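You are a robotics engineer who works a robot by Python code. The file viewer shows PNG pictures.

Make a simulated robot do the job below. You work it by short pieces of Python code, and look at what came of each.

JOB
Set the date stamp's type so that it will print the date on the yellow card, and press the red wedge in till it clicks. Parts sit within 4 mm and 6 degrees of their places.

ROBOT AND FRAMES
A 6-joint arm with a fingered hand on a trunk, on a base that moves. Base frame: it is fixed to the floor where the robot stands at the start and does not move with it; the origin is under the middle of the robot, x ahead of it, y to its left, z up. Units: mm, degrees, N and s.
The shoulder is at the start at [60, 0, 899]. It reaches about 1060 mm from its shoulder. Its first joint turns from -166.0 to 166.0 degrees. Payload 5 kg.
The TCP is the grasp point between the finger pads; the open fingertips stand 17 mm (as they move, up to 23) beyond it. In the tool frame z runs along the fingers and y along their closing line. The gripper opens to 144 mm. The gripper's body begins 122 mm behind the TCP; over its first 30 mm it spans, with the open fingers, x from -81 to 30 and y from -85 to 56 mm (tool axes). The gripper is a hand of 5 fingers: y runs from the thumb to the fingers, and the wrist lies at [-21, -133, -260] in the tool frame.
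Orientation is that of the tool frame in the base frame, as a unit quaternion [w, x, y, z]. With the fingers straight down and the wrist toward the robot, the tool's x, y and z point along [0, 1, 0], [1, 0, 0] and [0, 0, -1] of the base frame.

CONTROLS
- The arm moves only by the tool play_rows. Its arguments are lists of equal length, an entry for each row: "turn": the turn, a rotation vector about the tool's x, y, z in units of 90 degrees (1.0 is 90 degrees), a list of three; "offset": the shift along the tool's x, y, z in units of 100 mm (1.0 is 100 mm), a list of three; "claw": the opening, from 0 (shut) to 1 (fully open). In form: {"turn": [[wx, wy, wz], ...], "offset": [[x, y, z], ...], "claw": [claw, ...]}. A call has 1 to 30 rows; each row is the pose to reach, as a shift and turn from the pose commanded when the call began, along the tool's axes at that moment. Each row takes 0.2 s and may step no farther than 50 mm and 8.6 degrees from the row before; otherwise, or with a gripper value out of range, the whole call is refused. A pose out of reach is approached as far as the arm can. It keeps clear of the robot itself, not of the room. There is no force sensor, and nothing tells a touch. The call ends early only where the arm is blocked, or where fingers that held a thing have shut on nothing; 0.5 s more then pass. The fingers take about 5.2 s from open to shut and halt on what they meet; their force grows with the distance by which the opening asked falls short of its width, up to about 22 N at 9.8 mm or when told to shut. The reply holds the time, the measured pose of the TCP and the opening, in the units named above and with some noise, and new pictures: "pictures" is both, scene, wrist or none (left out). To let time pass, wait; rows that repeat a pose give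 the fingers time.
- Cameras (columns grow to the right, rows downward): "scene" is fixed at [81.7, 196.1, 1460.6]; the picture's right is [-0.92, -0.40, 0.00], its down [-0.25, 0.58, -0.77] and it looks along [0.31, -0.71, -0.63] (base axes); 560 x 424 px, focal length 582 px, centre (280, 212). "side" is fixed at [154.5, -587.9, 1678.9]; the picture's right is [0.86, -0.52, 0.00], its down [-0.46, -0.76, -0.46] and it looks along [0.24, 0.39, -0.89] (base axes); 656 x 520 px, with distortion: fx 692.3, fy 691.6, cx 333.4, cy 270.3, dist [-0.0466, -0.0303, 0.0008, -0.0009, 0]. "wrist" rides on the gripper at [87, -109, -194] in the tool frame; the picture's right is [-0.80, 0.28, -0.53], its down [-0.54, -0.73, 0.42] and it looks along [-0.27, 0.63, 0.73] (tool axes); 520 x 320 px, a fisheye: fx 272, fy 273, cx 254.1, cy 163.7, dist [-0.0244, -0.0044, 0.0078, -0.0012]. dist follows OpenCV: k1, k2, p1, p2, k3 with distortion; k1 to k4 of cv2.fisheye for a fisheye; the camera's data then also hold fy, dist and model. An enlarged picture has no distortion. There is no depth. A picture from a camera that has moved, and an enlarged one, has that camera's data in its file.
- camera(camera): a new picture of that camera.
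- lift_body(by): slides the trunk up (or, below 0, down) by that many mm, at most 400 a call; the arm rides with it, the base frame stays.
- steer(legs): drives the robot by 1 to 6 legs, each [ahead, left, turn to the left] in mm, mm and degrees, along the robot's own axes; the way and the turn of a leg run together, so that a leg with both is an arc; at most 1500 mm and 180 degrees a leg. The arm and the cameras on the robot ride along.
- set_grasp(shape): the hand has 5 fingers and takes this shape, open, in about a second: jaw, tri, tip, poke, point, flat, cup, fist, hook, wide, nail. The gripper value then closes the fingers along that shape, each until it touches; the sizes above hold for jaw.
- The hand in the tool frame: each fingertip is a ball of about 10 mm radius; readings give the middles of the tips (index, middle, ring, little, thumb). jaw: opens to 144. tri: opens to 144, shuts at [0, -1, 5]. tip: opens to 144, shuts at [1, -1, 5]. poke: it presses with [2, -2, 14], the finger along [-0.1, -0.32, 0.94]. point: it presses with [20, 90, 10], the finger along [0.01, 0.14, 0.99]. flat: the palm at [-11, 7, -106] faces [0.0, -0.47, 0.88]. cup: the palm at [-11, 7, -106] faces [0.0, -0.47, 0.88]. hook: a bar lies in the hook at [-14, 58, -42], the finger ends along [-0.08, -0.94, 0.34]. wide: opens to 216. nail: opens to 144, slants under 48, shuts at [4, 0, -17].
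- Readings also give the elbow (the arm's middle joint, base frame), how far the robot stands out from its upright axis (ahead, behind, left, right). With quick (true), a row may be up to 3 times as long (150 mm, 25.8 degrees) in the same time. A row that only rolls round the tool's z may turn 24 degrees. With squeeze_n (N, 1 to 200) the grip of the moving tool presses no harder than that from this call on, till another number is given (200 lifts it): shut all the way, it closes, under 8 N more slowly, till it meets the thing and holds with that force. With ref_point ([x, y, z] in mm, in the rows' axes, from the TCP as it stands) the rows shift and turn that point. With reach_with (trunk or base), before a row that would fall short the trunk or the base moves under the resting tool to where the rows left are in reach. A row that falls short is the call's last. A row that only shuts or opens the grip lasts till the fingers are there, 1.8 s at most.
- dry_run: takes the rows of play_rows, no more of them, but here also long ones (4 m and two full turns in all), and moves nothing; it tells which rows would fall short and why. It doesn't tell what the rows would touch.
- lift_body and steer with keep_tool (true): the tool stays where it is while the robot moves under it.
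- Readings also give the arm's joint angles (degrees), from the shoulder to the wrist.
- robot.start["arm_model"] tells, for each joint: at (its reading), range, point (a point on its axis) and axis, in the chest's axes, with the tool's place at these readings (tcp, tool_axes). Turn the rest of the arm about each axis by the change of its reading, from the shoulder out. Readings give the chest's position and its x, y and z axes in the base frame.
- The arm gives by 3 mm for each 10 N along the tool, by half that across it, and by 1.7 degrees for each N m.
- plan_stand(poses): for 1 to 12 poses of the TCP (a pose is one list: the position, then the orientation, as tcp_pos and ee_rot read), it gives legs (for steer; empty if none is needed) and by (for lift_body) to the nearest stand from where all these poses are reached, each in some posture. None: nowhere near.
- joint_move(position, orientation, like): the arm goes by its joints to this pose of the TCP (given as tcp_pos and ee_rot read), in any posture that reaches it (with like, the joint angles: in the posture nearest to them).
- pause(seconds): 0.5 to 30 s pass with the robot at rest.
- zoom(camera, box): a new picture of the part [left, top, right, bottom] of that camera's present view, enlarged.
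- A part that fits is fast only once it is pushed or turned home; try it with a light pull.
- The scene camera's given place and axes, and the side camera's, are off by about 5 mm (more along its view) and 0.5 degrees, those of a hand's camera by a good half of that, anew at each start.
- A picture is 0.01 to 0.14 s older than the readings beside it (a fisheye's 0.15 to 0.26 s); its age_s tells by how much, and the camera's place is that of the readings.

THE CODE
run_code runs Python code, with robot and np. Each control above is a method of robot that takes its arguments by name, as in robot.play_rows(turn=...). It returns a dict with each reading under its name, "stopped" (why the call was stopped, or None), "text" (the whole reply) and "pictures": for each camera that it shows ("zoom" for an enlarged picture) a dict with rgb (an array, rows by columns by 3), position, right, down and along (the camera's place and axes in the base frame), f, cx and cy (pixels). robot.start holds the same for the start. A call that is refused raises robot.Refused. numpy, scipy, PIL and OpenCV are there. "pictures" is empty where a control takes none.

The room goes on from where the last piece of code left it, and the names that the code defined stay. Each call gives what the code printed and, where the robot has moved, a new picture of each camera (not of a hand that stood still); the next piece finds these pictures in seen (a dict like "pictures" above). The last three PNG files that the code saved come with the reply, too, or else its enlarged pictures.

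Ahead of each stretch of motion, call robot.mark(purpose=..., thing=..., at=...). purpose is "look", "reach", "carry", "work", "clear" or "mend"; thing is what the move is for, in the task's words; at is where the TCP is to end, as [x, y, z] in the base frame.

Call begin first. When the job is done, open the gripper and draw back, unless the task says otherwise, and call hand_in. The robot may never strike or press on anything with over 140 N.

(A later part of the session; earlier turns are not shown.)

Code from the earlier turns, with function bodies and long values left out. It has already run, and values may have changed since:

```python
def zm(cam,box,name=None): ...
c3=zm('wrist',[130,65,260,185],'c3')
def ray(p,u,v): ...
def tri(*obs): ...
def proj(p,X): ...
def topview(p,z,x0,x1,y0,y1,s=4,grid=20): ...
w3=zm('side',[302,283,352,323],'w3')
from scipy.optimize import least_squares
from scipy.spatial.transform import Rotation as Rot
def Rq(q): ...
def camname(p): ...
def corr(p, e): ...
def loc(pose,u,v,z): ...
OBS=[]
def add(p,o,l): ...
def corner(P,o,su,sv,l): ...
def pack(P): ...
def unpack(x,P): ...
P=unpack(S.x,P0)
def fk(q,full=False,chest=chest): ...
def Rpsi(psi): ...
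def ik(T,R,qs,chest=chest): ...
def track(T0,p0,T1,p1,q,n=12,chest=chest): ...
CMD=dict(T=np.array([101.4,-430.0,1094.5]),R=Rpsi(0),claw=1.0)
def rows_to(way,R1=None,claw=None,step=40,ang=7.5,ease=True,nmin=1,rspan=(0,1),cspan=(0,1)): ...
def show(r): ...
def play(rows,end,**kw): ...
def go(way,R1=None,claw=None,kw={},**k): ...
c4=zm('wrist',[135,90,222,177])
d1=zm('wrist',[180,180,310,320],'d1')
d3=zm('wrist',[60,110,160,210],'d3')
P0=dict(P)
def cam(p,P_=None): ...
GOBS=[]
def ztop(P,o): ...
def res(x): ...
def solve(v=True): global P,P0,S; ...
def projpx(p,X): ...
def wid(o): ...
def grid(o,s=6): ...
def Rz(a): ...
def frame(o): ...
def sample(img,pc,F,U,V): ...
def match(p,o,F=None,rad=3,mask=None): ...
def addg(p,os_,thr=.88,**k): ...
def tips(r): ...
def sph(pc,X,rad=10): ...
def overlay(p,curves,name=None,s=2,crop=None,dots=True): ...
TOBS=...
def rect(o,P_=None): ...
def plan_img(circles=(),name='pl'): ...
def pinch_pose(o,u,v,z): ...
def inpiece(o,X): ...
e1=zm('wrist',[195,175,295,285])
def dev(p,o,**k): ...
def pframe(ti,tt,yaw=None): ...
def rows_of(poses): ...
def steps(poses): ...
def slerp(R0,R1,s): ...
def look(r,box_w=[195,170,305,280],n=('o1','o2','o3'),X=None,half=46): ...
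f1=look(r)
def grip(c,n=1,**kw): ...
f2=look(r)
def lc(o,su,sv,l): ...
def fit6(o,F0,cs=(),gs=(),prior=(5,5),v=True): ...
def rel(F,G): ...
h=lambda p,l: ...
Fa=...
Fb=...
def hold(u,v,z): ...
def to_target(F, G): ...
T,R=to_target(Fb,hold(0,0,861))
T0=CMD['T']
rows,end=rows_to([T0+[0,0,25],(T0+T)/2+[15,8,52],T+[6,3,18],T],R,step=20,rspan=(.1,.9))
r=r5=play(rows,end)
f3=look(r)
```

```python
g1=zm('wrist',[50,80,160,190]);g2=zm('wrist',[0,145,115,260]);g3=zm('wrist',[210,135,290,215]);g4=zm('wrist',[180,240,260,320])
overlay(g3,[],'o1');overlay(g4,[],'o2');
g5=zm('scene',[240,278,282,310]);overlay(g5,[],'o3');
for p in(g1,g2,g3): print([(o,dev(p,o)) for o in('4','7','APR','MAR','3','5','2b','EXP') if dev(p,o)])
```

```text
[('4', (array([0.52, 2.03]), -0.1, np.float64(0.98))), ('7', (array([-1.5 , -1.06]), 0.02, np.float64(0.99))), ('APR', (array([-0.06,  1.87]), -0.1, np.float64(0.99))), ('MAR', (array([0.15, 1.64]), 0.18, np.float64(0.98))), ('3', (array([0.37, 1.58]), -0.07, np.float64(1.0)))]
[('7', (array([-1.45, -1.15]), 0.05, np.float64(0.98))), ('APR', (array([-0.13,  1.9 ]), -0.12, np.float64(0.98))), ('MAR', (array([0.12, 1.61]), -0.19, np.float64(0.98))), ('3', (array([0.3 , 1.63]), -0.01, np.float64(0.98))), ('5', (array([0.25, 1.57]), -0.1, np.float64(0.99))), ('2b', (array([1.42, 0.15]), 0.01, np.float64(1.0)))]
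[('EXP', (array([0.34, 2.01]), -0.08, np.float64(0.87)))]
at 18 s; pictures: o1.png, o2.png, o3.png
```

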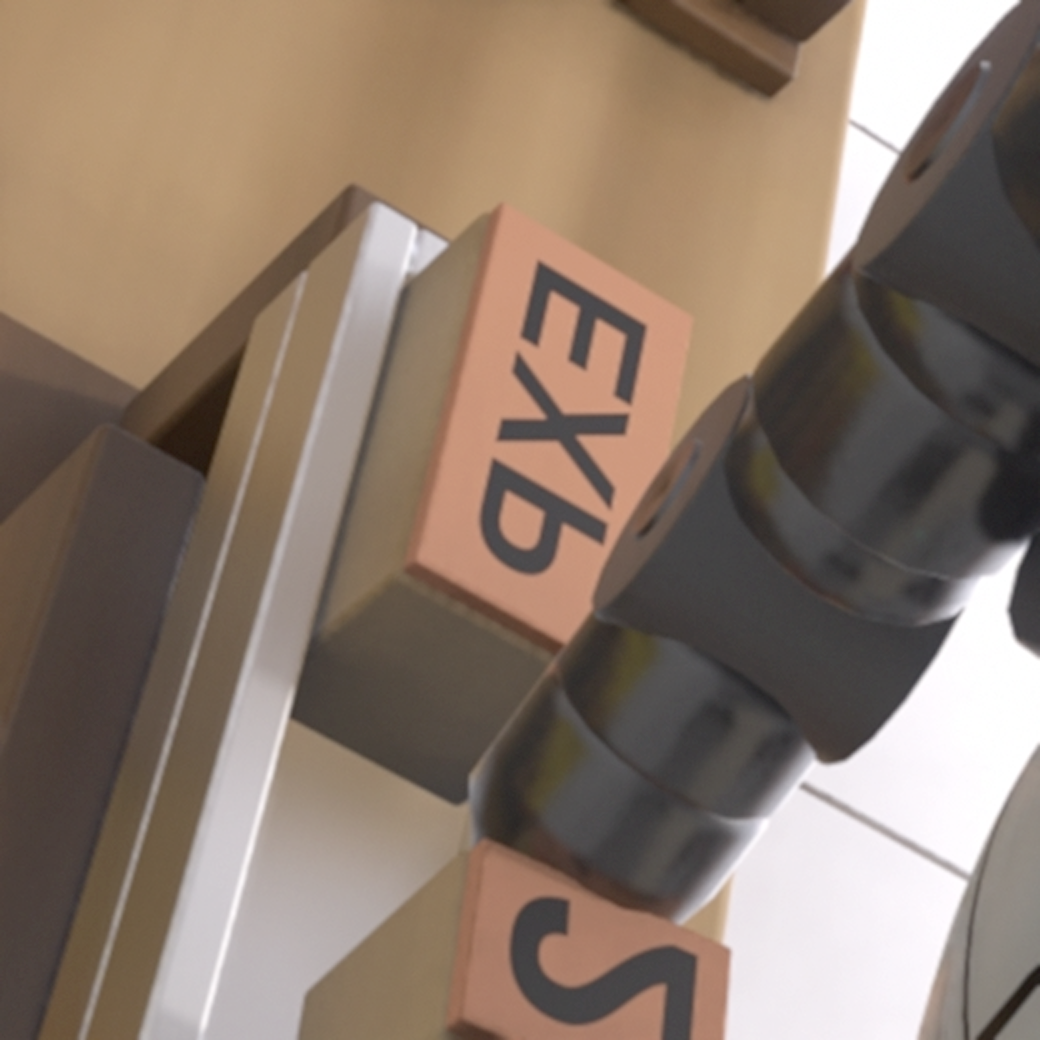

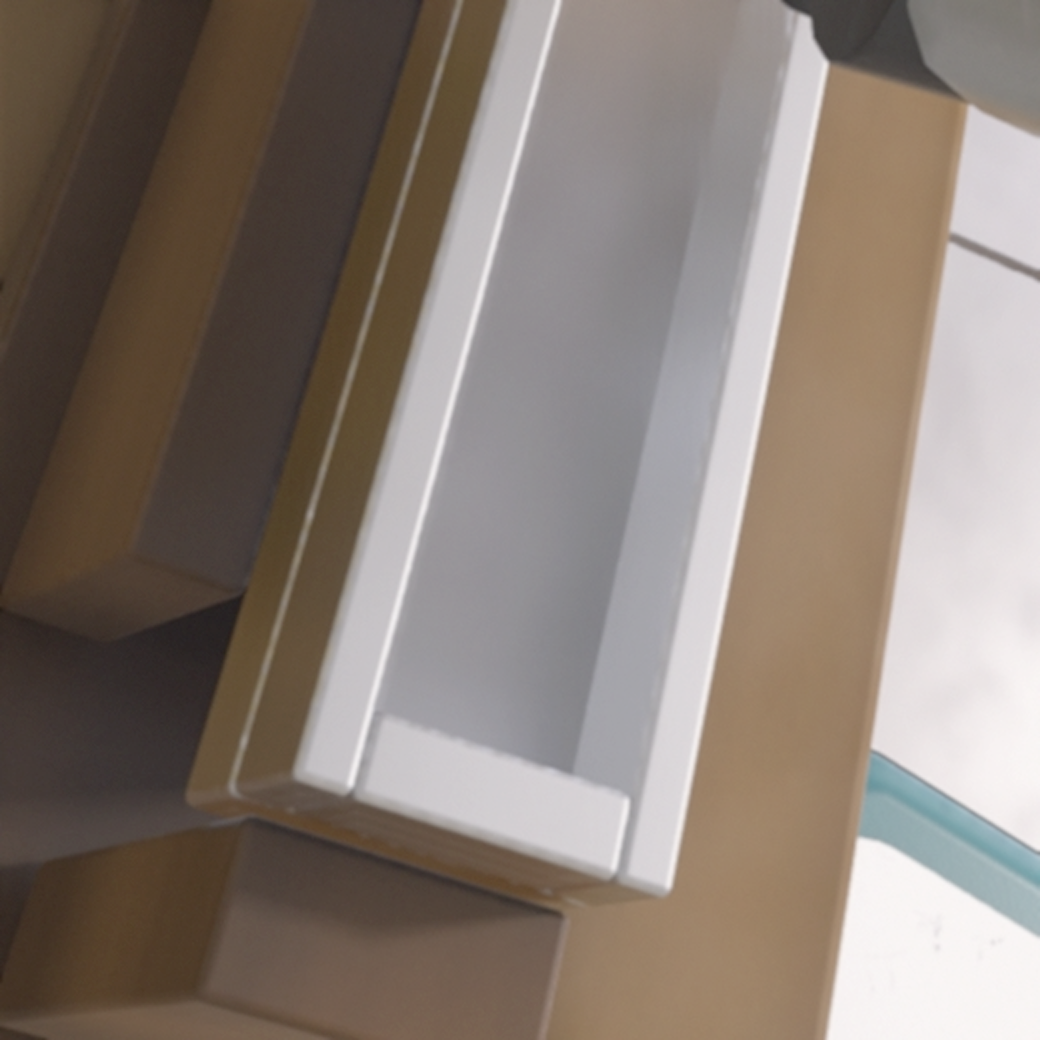

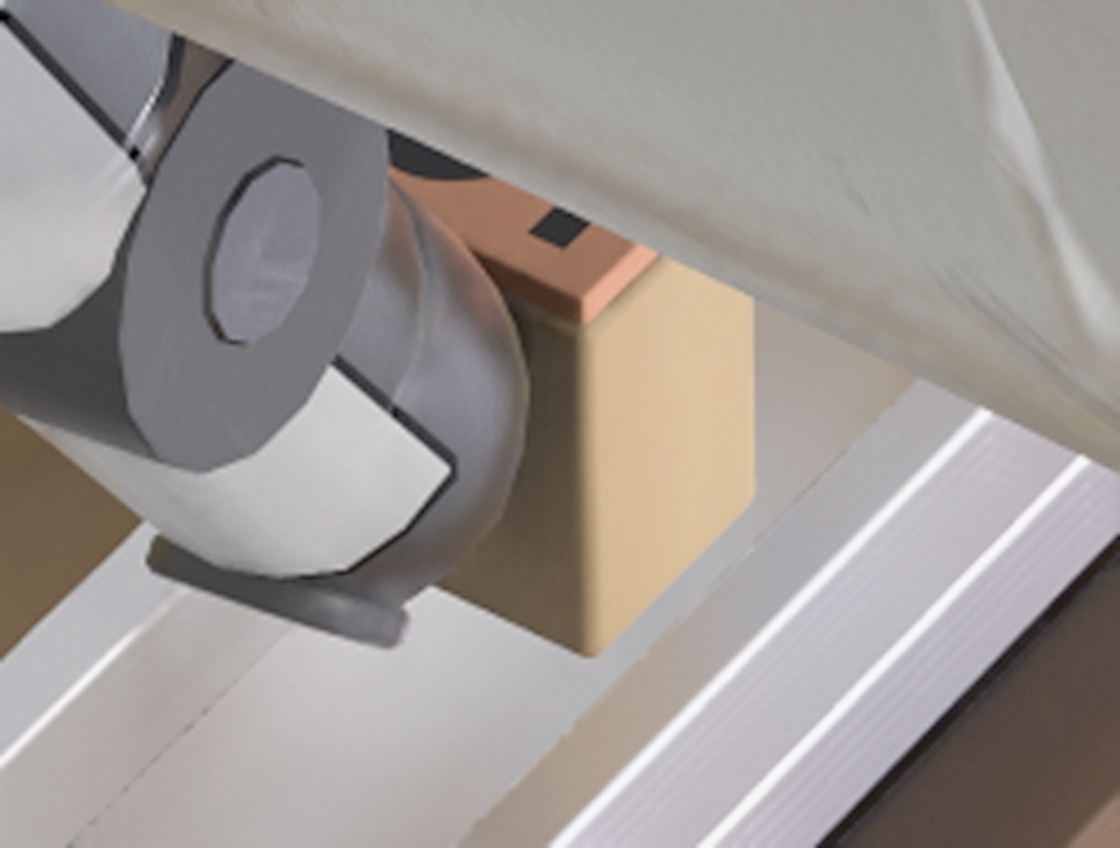

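```python
def wkey(p): return 'k%.1f_%.1f_%.1f'%tuple(p['position'])
WK={}
def cam(p,P_=None):
    P_=P if P_ is None else P_
    q=corr(p,P_[camname(p)])
    if camname(p)=='wrist':
        q['position']=q['position']+P_['wb'];k=wkey(p)
        if k in P_: q=corr(q,P_[k])
        elif k in WK: q=corr(q,WK[k])
    return q
addg(g1,['4','7','APR','MAR','3']);addg(g2,['MAR','3','5','2b']);addg(g3,['EXP'],mask=lambda U,V:~((U<-5.5)&(V>-3)))
addg(e1,['2a','5']);addg(f1[0],['2a'])
add(g3,'H',[(1,-1,1,185.5,99)]);add(g3,'EXP',[(1,-1,1,251.5,101),(-1,-1,1,346.5,158),(1,1,1,208.5,280.5)])
add(g4,'H',[(1,1,1,146.5,388.5),(-1,1,1,334,448.5)])
for p in(c3,c4,d1,e1,f1[0],g1): P0[wkey(p)]=np.zeros(6)
P0['dT1']=np.zeros(3)
def res(x):
    P=unpack(x,P0);r=[];cc={}
    def C(p):
        if id(p) not in cc: cc[id(p)]=cam(p,P)
        return cc[id(p)]
    for p,o,su,sv,l,u,v in OBS:
        X=corner(P,o,su,sv,l)
        if l and o not in('M','H','W'): X[2]-=P['gz'][0]
        r+=list((proj(C(p),X)-[u+.5,v+.5])/max(1.0,p['f']/4100))
    for p,o,L,UV in GOBS:
        X=np.array([loc(P['p'+o],a,b,ztop(P,o)) for a,b in L]);r+=list(((proj(C(p),X)-UV)/0.7).ravel())
    for p,X,uv,s in TOBS: r+=list((proj(C(p),X+P['dT1'])-uv)/s)
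    for k,s in(('scene',1),('side',1),('wrist',.6)): r+=list(P[k]/(s*np.array([3,3,5,.3,.3,.3])))
    for k in P:
        if k[0]=='k': r+=list(P[k]/np.array([.6,.6,.6,.1,.1,.1]))
    r+=list((P['wb']-[.7,.8,.6])/.5)+list(P['dT1']/.7)
    r+=list((x-pack(P0))*1e-3)
    return np.array(r)
P0['gz']=np.array([.3])
solve()
def onplane(p,u,v,z):
    o,d=ray(cam(p),u,v);X=o+d*(z-o[2])/d[2];G=hold(0,0,z);return (G[1].T@(X-G[0]))[:2]
zw=P['hd'][2]
print('inner +u',onplane(g4,190,345,zw),onplane(g4,279,2,zw),onplane(g3,146,358,zw),'inner -u',onplane(g4,320,390,zw),onplane(g4,385,75,zw),'end',onplane(g4,250,375,zw),onplane(w3,300,187,zw),onplane(d3,325,227,zw),'right end',onplane(g3,207,137,zw))
```

```text
4 0.98; 7 0.99; APR 0.99; MAR 0.98; 3 1.0; 
MAR 0.98; 3 0.98; 5 0.99; 2b 1.0; 
EXP 0.99; 
2a 0.96; 5 0.99; 
2a 0.94; 
scene [-2.5   1.47 -3.75  0.36  0.25 -0.71] [1.24 1.01 1.15 0.05 0.09 0.07]
side [ 4.01 -2.43  2.58 -0.09  0.04 -0.04] [1.26 1.27 1.3  0.07 0.07 0.09]
wrist [ 0.14  0.15 -0.65  0.17 -0.1   0.16] [0.6  0.55 0.74 0.08 0.07 0.08]
zm [765.19] [0.78]
H [25.89] [0.14]
D [21.16] [0.07]
w [15.11] [0.07]
W [41.08] [0.12]
wd [21.77 13.74 21.34] [0.16 0.18 0.21]
hd [ 32.88 176.74 827.55] [0.14 0.25 0.76]
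zE [842.16] [0.75]
p2a [ 488.19 -247.77   81.32] [0.49 0.5  0.26]
p2b [ 538.67 -273.28   65.19] [0.51 0.52 0.34]
pMAR [ 536.97 -328.85  -11.44] [0.52 0.53 0.18]
pEXP [ 325.37 -383.12  -12.1 ] [0.53 0.51 0.16]
p4 [ 445.91 -420.94    0.55] [0.55 0.52 0.33]
p7 [ 475.02 -372.13 -139.87] [0.52 0.51 0.31]
p3 [ 496.65 -326.19   -6.58] [0.5  0.51 0.29]
p5 [ 469.02 -283.43  -11.97] [0.48 0.49 0.27]
pAPR [ 521.1  -398.93  -12.36] [0.55 0.54 0.2 ]
pMAY [ 499. -446.   64.] [1000. 1000. 1000.]
pW [ 505.49 -298.86 -146.82] [0.51 0.51 0.4 ]
pH [ 338.17 -322.79  -12.06] [0.5 0.5 0.1]
pM [ 493.87 -356.39  -12.07] [0.6  0.57 0.13]
md [148.63 268.74] [0.59 0.52]
wb [0.57 0.62 0.63] [0.43 0.44 0.49]
k-8.4_-344.8_1286.9 [-0.05 -0.06 -0.11  0.02 -0.01  0.06] [0.54 0.53 0.57 0.07 0.07 0.08]
k-8.2_-344.9_1287.1 [ 0.11  0.28 -0.37 -0.01 -0.04 -0.03] [0.51 0.5  0.54 0.06 0.06 0.06]
k381.3_-345.2_1020.5 [-0.01 -0.03  0.63 -0.04  0.03  0.05] [0.41 0.44 0.43 0.07 0.08 0.07]
k386.0_-343.5_992.6 [-0.07  0.38 -0.31 -0.03 -0.02 -0.02] [0.44 0.48 0.5  0.09 0.09 0.09]
k406.4_-134.8_982.4 [-0.08 -0.34 -0.05  0.04 -0.01  0.  ] [0.46 0.47 0.58 0.09 0.09 0.1 ]
k463.1_-218.7_1039.3 [ 0.13 -0.2   0.23  0.08  0.01 -0.02] [0.47 0.48 0.47 0.07 0.07 0.06]
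dT1 [-0.05  0.2  -0.05] [0.49 0.5  0.66]
gz [0.51] [0.06]
rms 1.0036510421964195
scene ('MAR', -1, 1, 1, 241, 139) [ 0.59 -3.23]
scene ('EXP', 1, 1, 1, 207, 137) [ 0.65 -3.7 ]
scene ('7', 1, -1, 1, 261, 328) [-0.85 -2.64]
scene ('M', 1, 1, 0, 18, 240) [ 0.22 -2.9 ]
wrist ('5', -1, -1, 1, 106, 268) [-0.67  2.69]
scene ('3', -1, -1, 1, 399, 128) [-0.32 -2.52]
wrist ('EXP', 1, -1, 1, 251.5, 101) [-1.5  -2.58]
wrist ('EXP', 1, 1, 1, 208.5, 280.5) [-2.67 -1.92]
glyph rms px 0.2057174674368534 []
tips [ 0.22 -0.06 -0.4   0.03 -0.01 -1.02  1.09  1.06]
inner +u [11.54 81.21] [11.86 25.21] [ 11.34 -32.39] inner -u [-11.78  81.36] [-12.06  29.74] end [ 0.63 82.47] [-0.38 83.03] [ 0.03 82.83] right end [ 10.84 -82.67]
at 18 s; pictures: none, as the robot has not moved
```

```python
def lc(o,su,sv,l):
    if o=='W': return np.array([su*10.9,sv*6.9,-21.35*(1-l)])
    g=.4*(1-l);return np.array([su*(10.58+g),sv*(wid(o)/2+.05+g),-0.5-25.4*(1-l)])
def boxc(o,F):
    c=lambda a,b,l:F[0]+F[1]@lc(o,a,b,l);s=[(1,1),(1,-1),(-1,-1),(-1,1),(1,1)]
    return [np.array([c(a,b,l) for a,b in s]) for l in(0,1)]+[np.array([c(a,b,0),c(a,b,1)]) for a,b in s[:4]]
def chan():
    zw=P['hd'][2];return [np.array([loc(P['pH'],a*u,b*v,zw) for a,b in[(1,1),(1,-1),(-1,-1),(-1,1),(1,1)]]) for u,v in((11.55,82.7),(16.45,88.4))]
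def report(o,F):
    G=hold(0,0,P['hd'][2]);print('top',*rel(F,G));print('bottom corners',[(G[1].T@(F[0]+F[1]@lc(o,a,b,0)-G[0])).round(2).tolist() for a,b in((1,1),(1,-1),(-1,-1),(-1,1))])
cs=h(f3[0],[(1,-1,1,502,264),(-1,-1,1,668,338),(1,1,1,487,386),(1,1,0,357,489),(1,-1,0,378,368)])+h(g5,[(-1,1,1,581,299),(-1,1,0,591,662),(-1,-1,0,756,499)])
F=fit6('2a',hold(0,0,861),cs,prior=(20,20));report('2a',F)
L,UV,c=match(f3[0],'2a',F,mask=lambda U,V:V<3.2+0.25*U);print(c)
F=fit6('2a',F,cs,[(f3[0],L,UV)],prior=(20,20));report('2a',F)
overlay(f3[0],boxc('2a',F)+chan(),'o1');overlay(g5,boxc('2a',F)+chan(),'o2');
```

```text
fit rms 0.67 sd [0.17 0.28 0.3  0.41 0.45 0.62]
top [-2.15  1.23 34.06] [4.05 2.94 1.16]
bottom corners [[7.32, 11.22, 8.27], [7.61, -4.64, 7.14], [-14.32, -5.12, 8.25], [-14.61, 10.73, 9.38]]
0.9947535908089299
fit rms 0.56 sd [0.15 0.24 0.25 0.4  0.44 0.6 ]
top [-2.21  1.28 34.14] [4.05 2.9  1.13]
bottom corners [[7.29, 11.26, 8.36], [7.57, -4.6, 7.23], [-14.35, -5.07, 8.32], [-14.64, 10.78, 9.45]]
at 18 s; pictures: o1.png, o2.png
```

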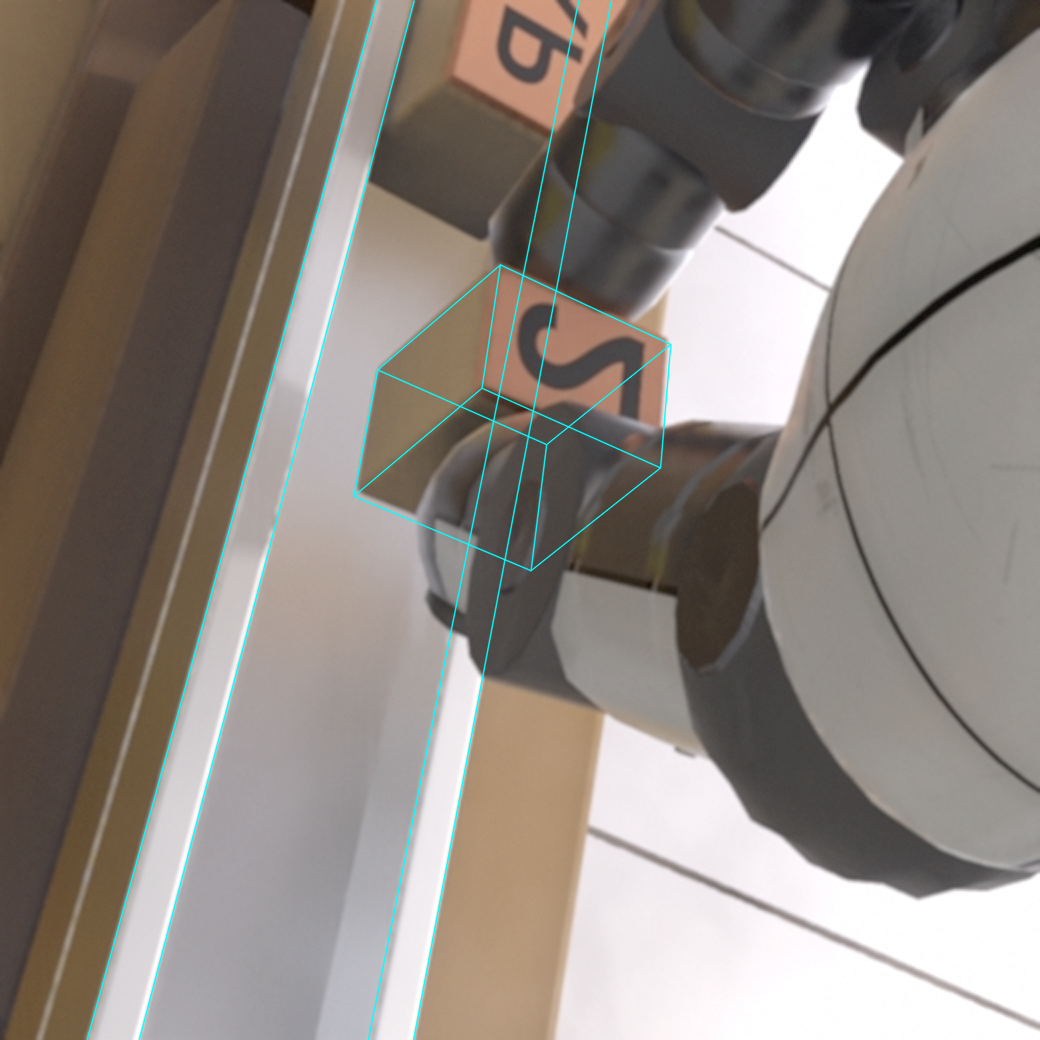

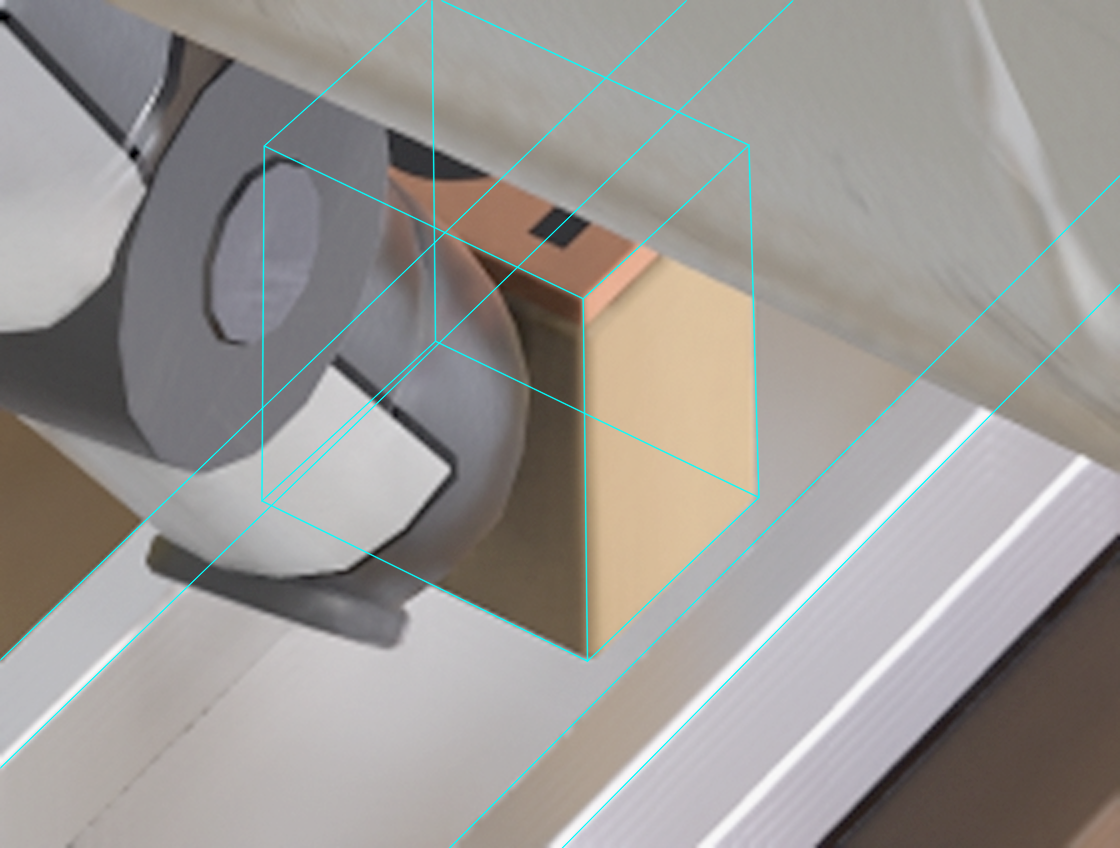

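```python
def move_piece(F,G,n,claw=None,**kw):
    poses=[];T0,R0,c0=CMD['T'],CMD['R'],CMD['claw']
    for t in np.linspace(0,1,n+1)[1:]:
        s=.5*t+.5*t*t*(3-2*t);Ri=slerp(F[1],G[1],s);D=Ri@F[1].T
        poses.append((F[0]+(G[0]-F[0])*s+D@(T0-F[0]),D@R0,c0 if claw is None else c0+(claw-c0)*t))
    return play(*rows_of(poses),**kw)
G=hold(0,2,zw+25.9+2.0)
r=r6=move_piece(F,G,3);print(r['fingertips'])
def refine_wrist(ps,items,v=True):
    # items: (picture, piece, mask); fixes this hand-camera pose on pieces that stand still
    k=wkey(ps);WK[k]=np.zeros(6);ob=[]
    for p,o,m in items:
        L,UV,c=match(p,o,mask=m)
        if c>.9: F_=frame(o);ob.append((p,F_[0]+L@F_[1][:,:2].T,UV))
        elif v: print('skip',o,round(c,2))
    def f(x):
        WK[k]=x;return np.concatenate([((proj(cam(p),X)-UV)/.7).ravel() for p,X,UV in ob]+[x/[.6,.6,.6,.1,.1,.1]])
    s=least_squares(f,np.zeros(6));WK[k]=s.x
    if v: print('wrist fix',s.x,np.sqrt((s.fun**2).mean()).round(2))
f4=zm('wrist',[195,170,305,280]);g1=zm('wrist',[30,80,160,210]);g3=zm('wrist',[210,135,290,215]);g5=zm('scene',[238,281,280,313])
refine_wrist(f4,[(g1,o,None) for o in('4','7','APR','3')]+[(g3,'EXP',lambda U,V:(U>-1)|(V<-12))])
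overlay(f4,boxc('2a',G)+chan(),'o1');overlay(g5,boxc('2a',G)+chan(),'o2');
```

```text
t 19.8 stopped None tcp [343.3, -312.1, 851.0] cmd [ 342.38 -312.    850.52] err [ 0.92 -0.1   0.48] rot err [ 0.05 -0.1  -0.21] w 17.9 tips [1.5, 25.9, 4.9] [-3.9, -7.1, 2.4] q [24.3, -12.7, 0.0, 131.8, -73.2, 76.5, 88.9]
[[1.5, 25.9, 4.9], [-12.3, -3.3, -83.0], [-35.4, -5.5, -92.5], [-52.9, -8.5, -100.3], [-3.9, -7.1, 2.4]]
wrist fix [-0.37  0.71  0.1  -0.02 -0.07 -0.02] 0.33
at 20 s; pictures: scene, wrist, side, o1.png, o2.png
```

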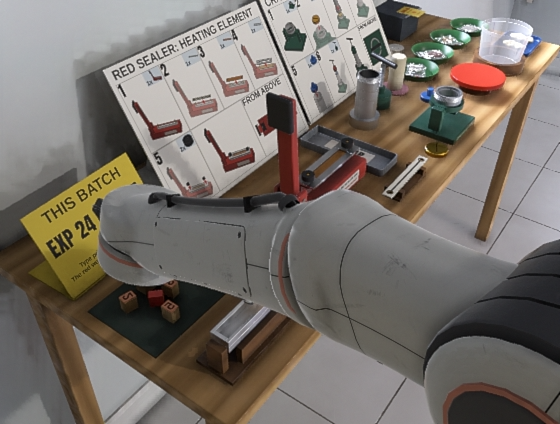

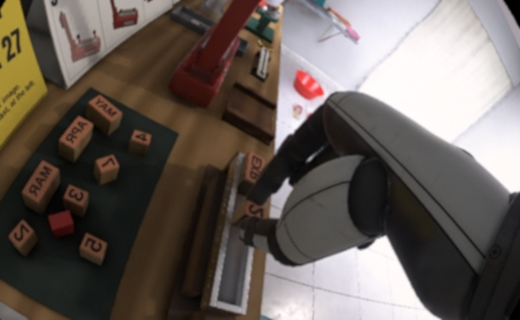

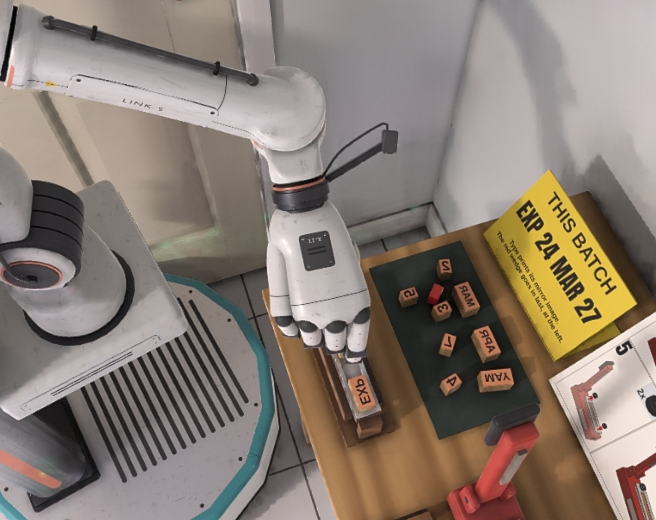

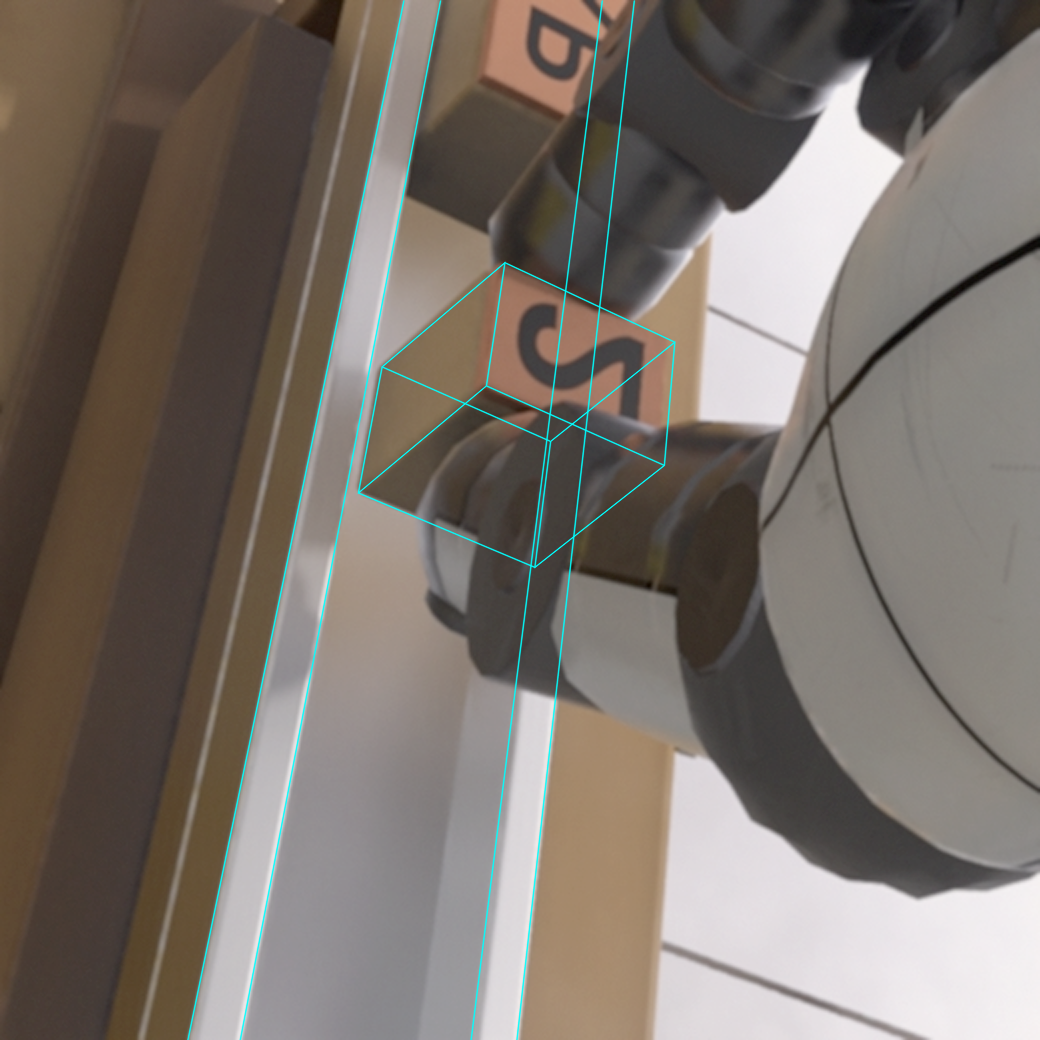

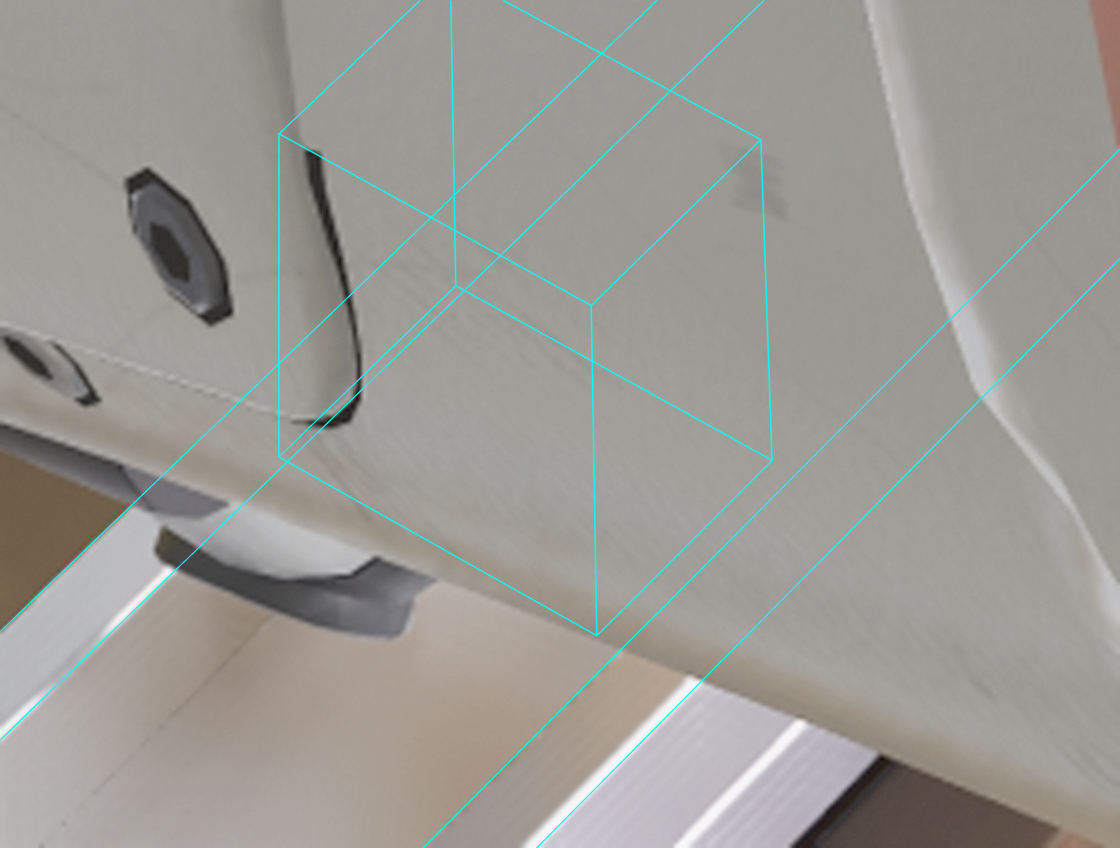

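```python
def camF(p):
    q=cam(p);return q['position'],np.stack([q['right'],q['down'],q['along']],1)
def carry(F,pa,pb):
    A=camF(pa);B=camF(pb);D=B[1]@A[1].T;return B[0]+D@(F[0]-A[0]),D@F[1]
F=carry(F,f3[0],f4);report('2a',F)
G=hold(0,2,P['zE'][0]+0.7)
Gm=hold(0,2,F[0][2]-1.0)
def piece_poses(F,Gs,claws=None):
    T0,R0=CMD['T'],CMD['R'];out=[]
    for i,G in enumerate(Gs):
        D=G[1]@F[1].T;out.append((G[0]+D@(T0-F[0]),D@R0,CMD['claw'] if claws is None else claws[i]))
    return out
r=r7=play(*rows_of(piece_poses(F,[hold(0,2,z) for z in(854.8,853,850,846.5,844,842.8)])));print(r['fingertips'])
f5=zm('wrist',[195,170,305,280]);g1=zm('wrist',[30,80,160,210]);g3=zm('wrist',[210,125,290,205]);g5=zm('scene',[225,275,295,328])
refine_wrist(f5,[(g1,o,None) for o in('4','7','APR','3')]+[(g3,'EXP',lambda U,V:(U>-1)|(V<-12))])
report('2a',carry(F,f4,f5))
overlay(f5,boxc('2a',G)+chan(),'o1');overlay(g5,boxc('2a',G)+chan(),'o2');
```

```text
top [ 0.45  2.49 27.9 ] [0.22 0.03 0.01]
bottom corners [[11.42, 10.55, 2.03], [11.42, -5.35, 1.97], [-10.54, -5.36, 1.98], [-10.54, 10.54, 2.04]]
t 21.3 stopped None tcp [341.9, -312.6, 838.1] cmd [ 341.83 -312.41  837.83] err [ 0.07 -0.19  0.27] rot err [ 0.23 -0.28 -0.1 ] w 17.9 tips [1.5, 25.9, 4.9] [-3.9, -7.1, 2.4] q [24.4, -11.7, 0.0, 132.8, -73.5, 74.9, 91.2]
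[[1.5, 25.9, 4.9], [-12.3, -3.3, -83.0], [-35.4, -5.5, -92.5], [-52.9, -8.5, -100.3], [-3.9, -7.1, 2.4]]
wrist fix [-0.31 -0.17  0.54  0.09 -0.03 -0.01] 0.3
top [ 0.38  1.53 15.8 ] [0.19 0.08 0.06]
bottom corners [[11.31, 9.58, -10.09], [11.33, -6.32, -10.15], [-10.63, -6.34, -10.12], [-10.65, 9.56, -10.06]]
at 21 s; pictures: scene, wrist, side, o1.png, o2.png
```

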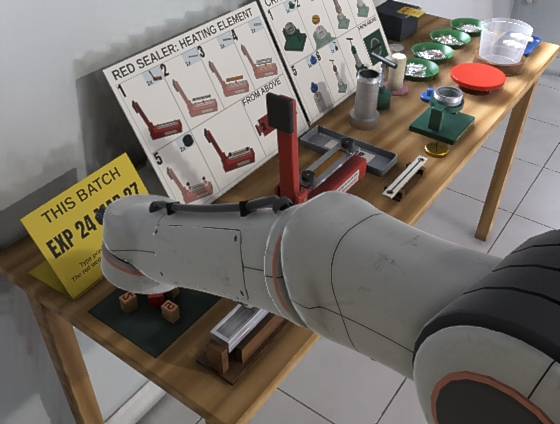

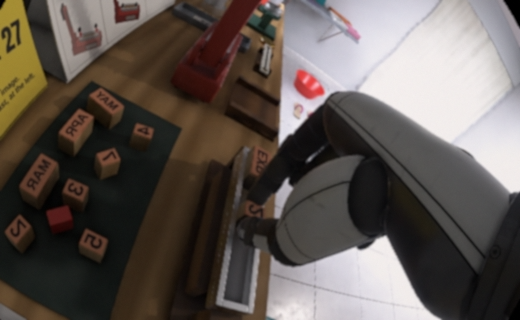

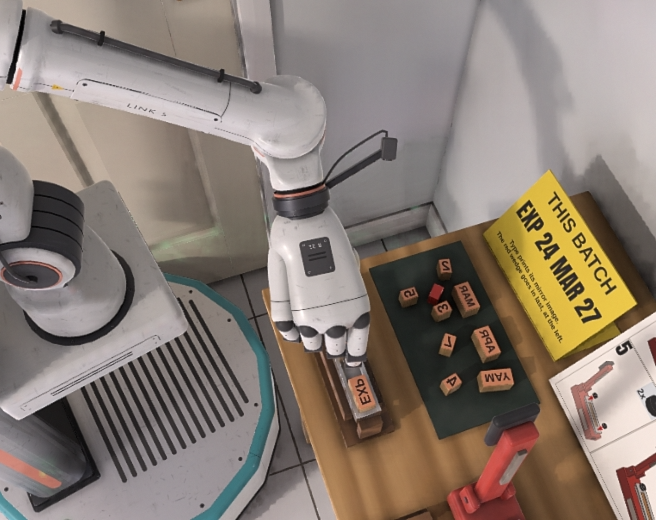

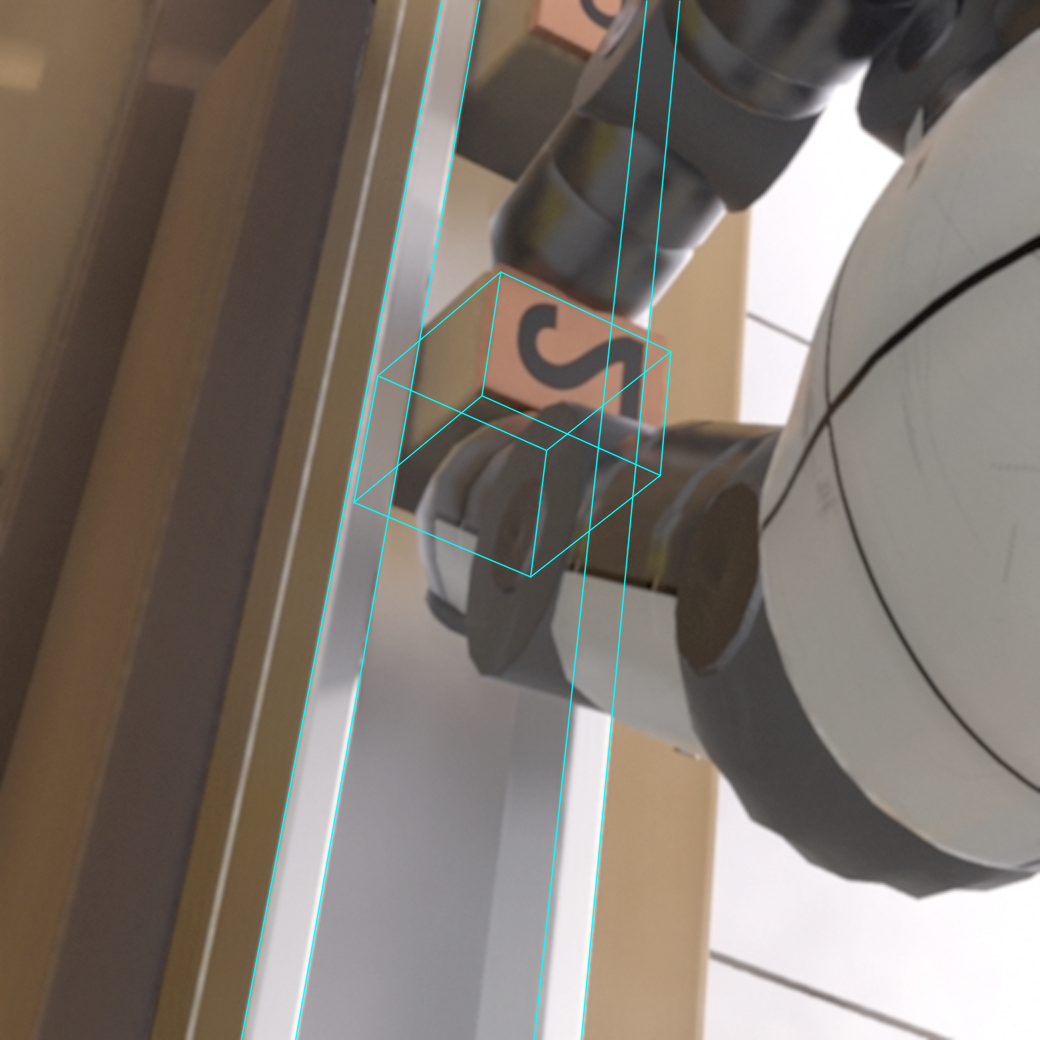

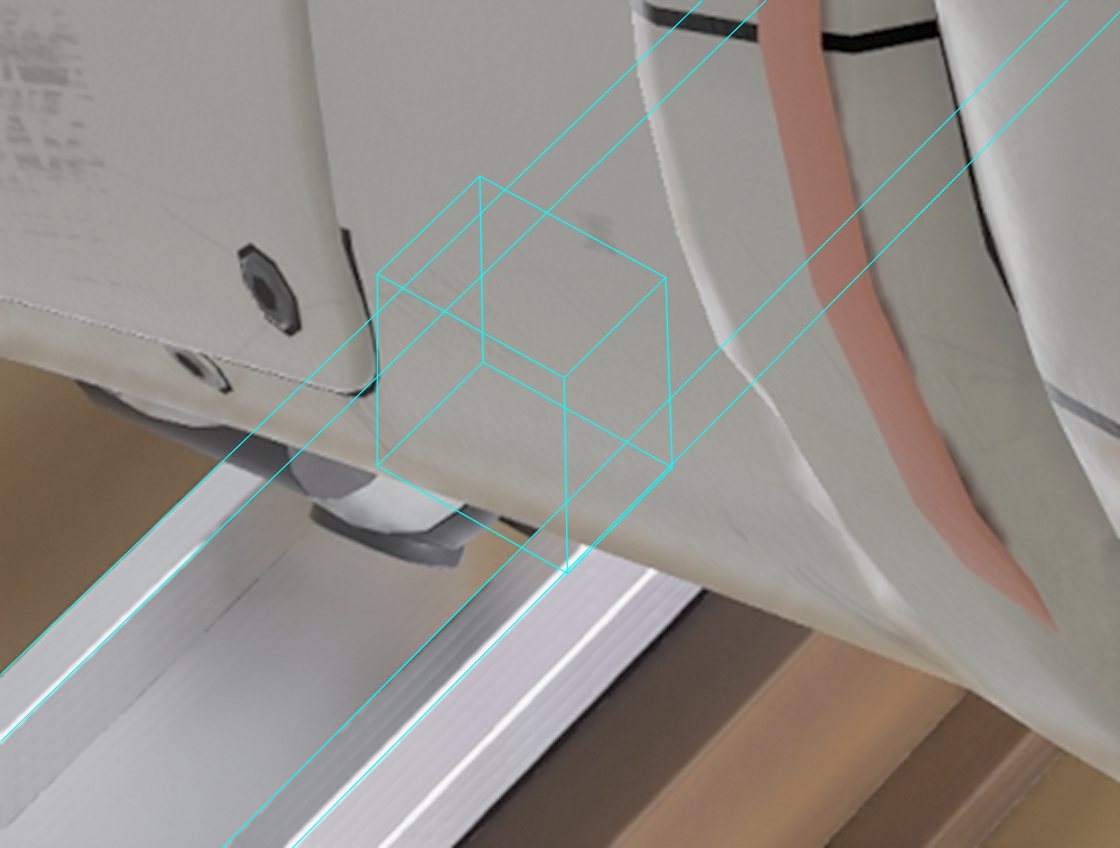

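```python
robot.mark(purpose='clear',thing='type 2',at=(CMD['T']+[0,0,30]).tolist())
r=r8=play(*rows_of([(CMD['T']-[0,0,.6],CMD['R'],0.085)]*2));print(r['fingertips'])
f6=zm('wrist',[195,170,305,280]);overlay(f6,boxc('2a',G)+chan(),'o1');
```

```text
t 21.8 stopped None tcp [342.0, -312.6, 838.0] cmd [ 341.83 -312.41  837.23] err [ 0.17 -0.19  0.77] rot err [ 0.14 -0.15 -0.09] w 17.9 tips [1.5, 25.9, 4.9] [-3.9, -7.1, 2.4] q [24.4, -11.6, 0.0, 132.8, -73.5, 74.8, 91.3]
[[1.5, 25.9, 4.9], [-12.3, -3.3, -83.0], [-35.4, -5.5, -92.5], [-52.9, -8.5, -100.3], [-3.9, -7.1, 2.4]]
at 22 s; pictures: scene, wrist, side, o1.png
```

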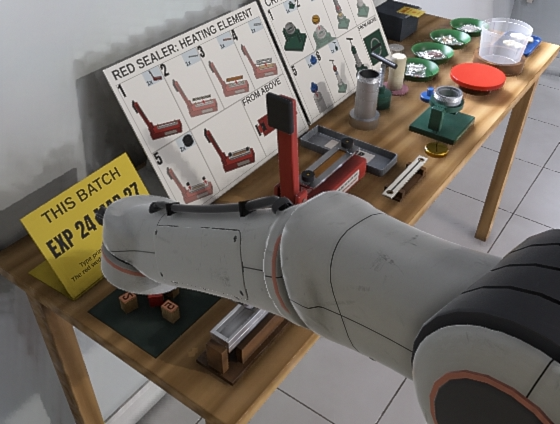

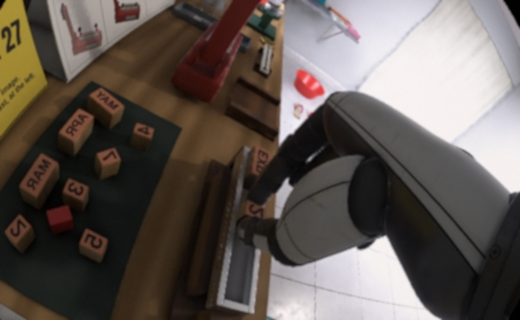

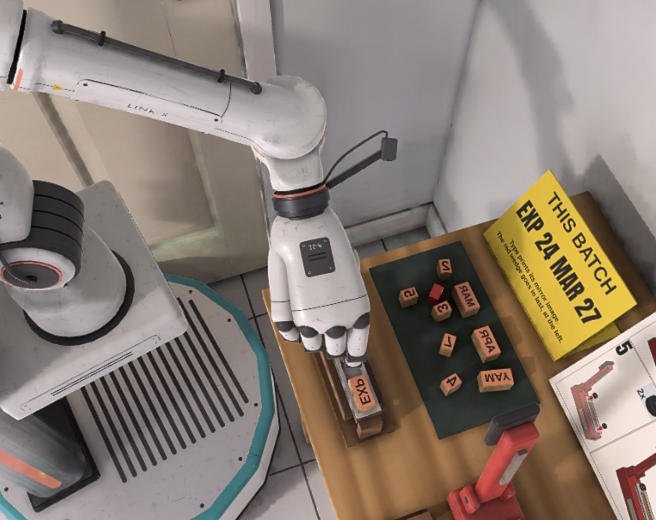

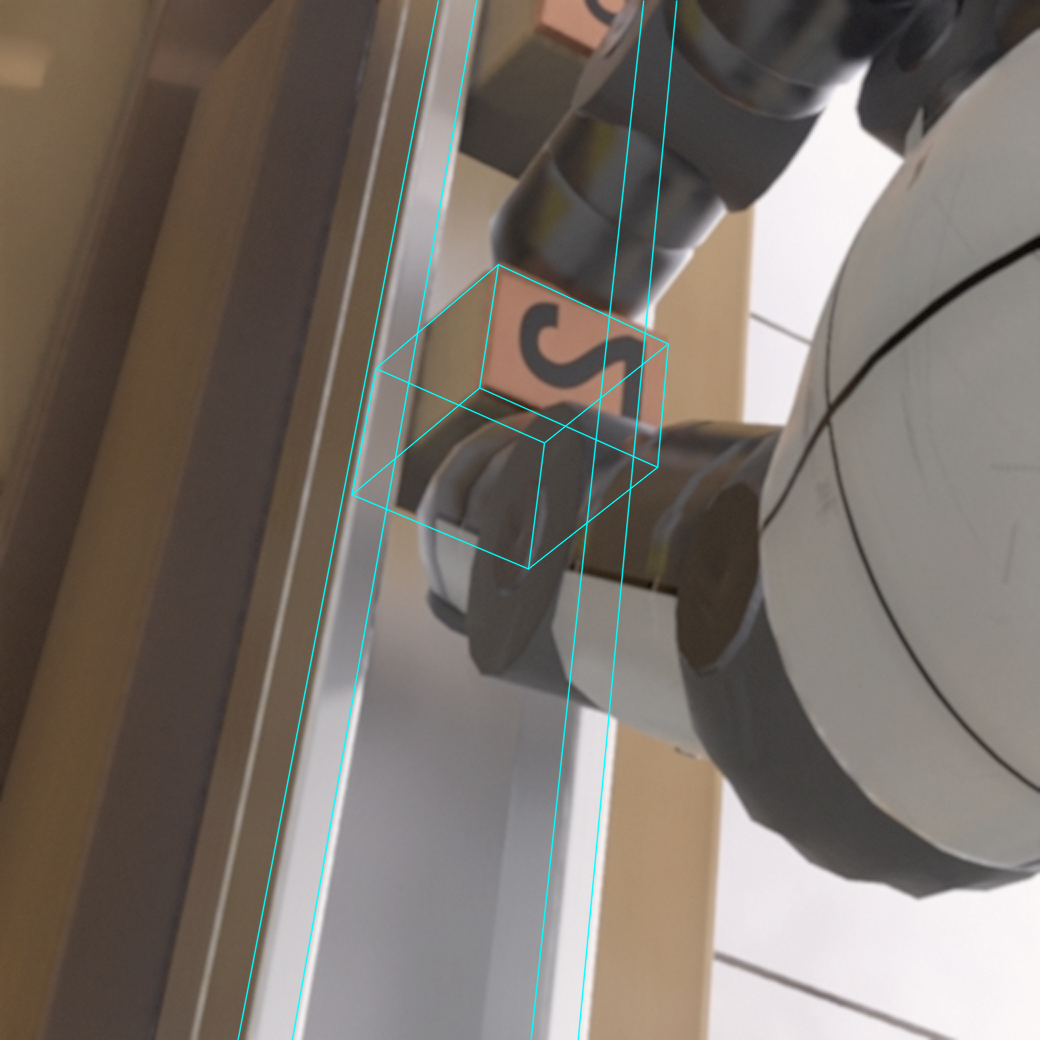

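```python
r=r9=grip(0.2);print(r['fingertips'])
f6=zm('wrist',[195,170,305,280]);overlay(f6,boxc('2a',G)+chan(),'o1');
print(rel((tips(r)[0],np.eye(3)),hold(0,0,zw))[0],rel((tips(r)[1],np.eye(3)),hold(0,0,zw))[0])
```

```text
t 23.3 stopped None tcp [341.5, -312.9, 838.0] cmd [ 341.83 -312.41  837.23] err [-0.33 -0.49  0.77] rot err [ 0.14 -0.15 -0.09] w 33.4 tips [0.4, 26.6, 6.1] [-0.5, -24.9, 3.3] q [24.4, -11.6, 0.0, 132.9, -73.4, 74.7, 91.3]
[[0.4, 26.6, 6.1], [-11.7, -4.7, -70.4], [-34.3, -9.1, -81.2], [-52.0, -12.3, -89.2], [-0.5, -24.9, 3.3]]
[ -1.51 -16.72   8.5 ] [ 3.8  34.33  3.36]
at 23 s; pictures: scene, wrist, side, o1.png
```

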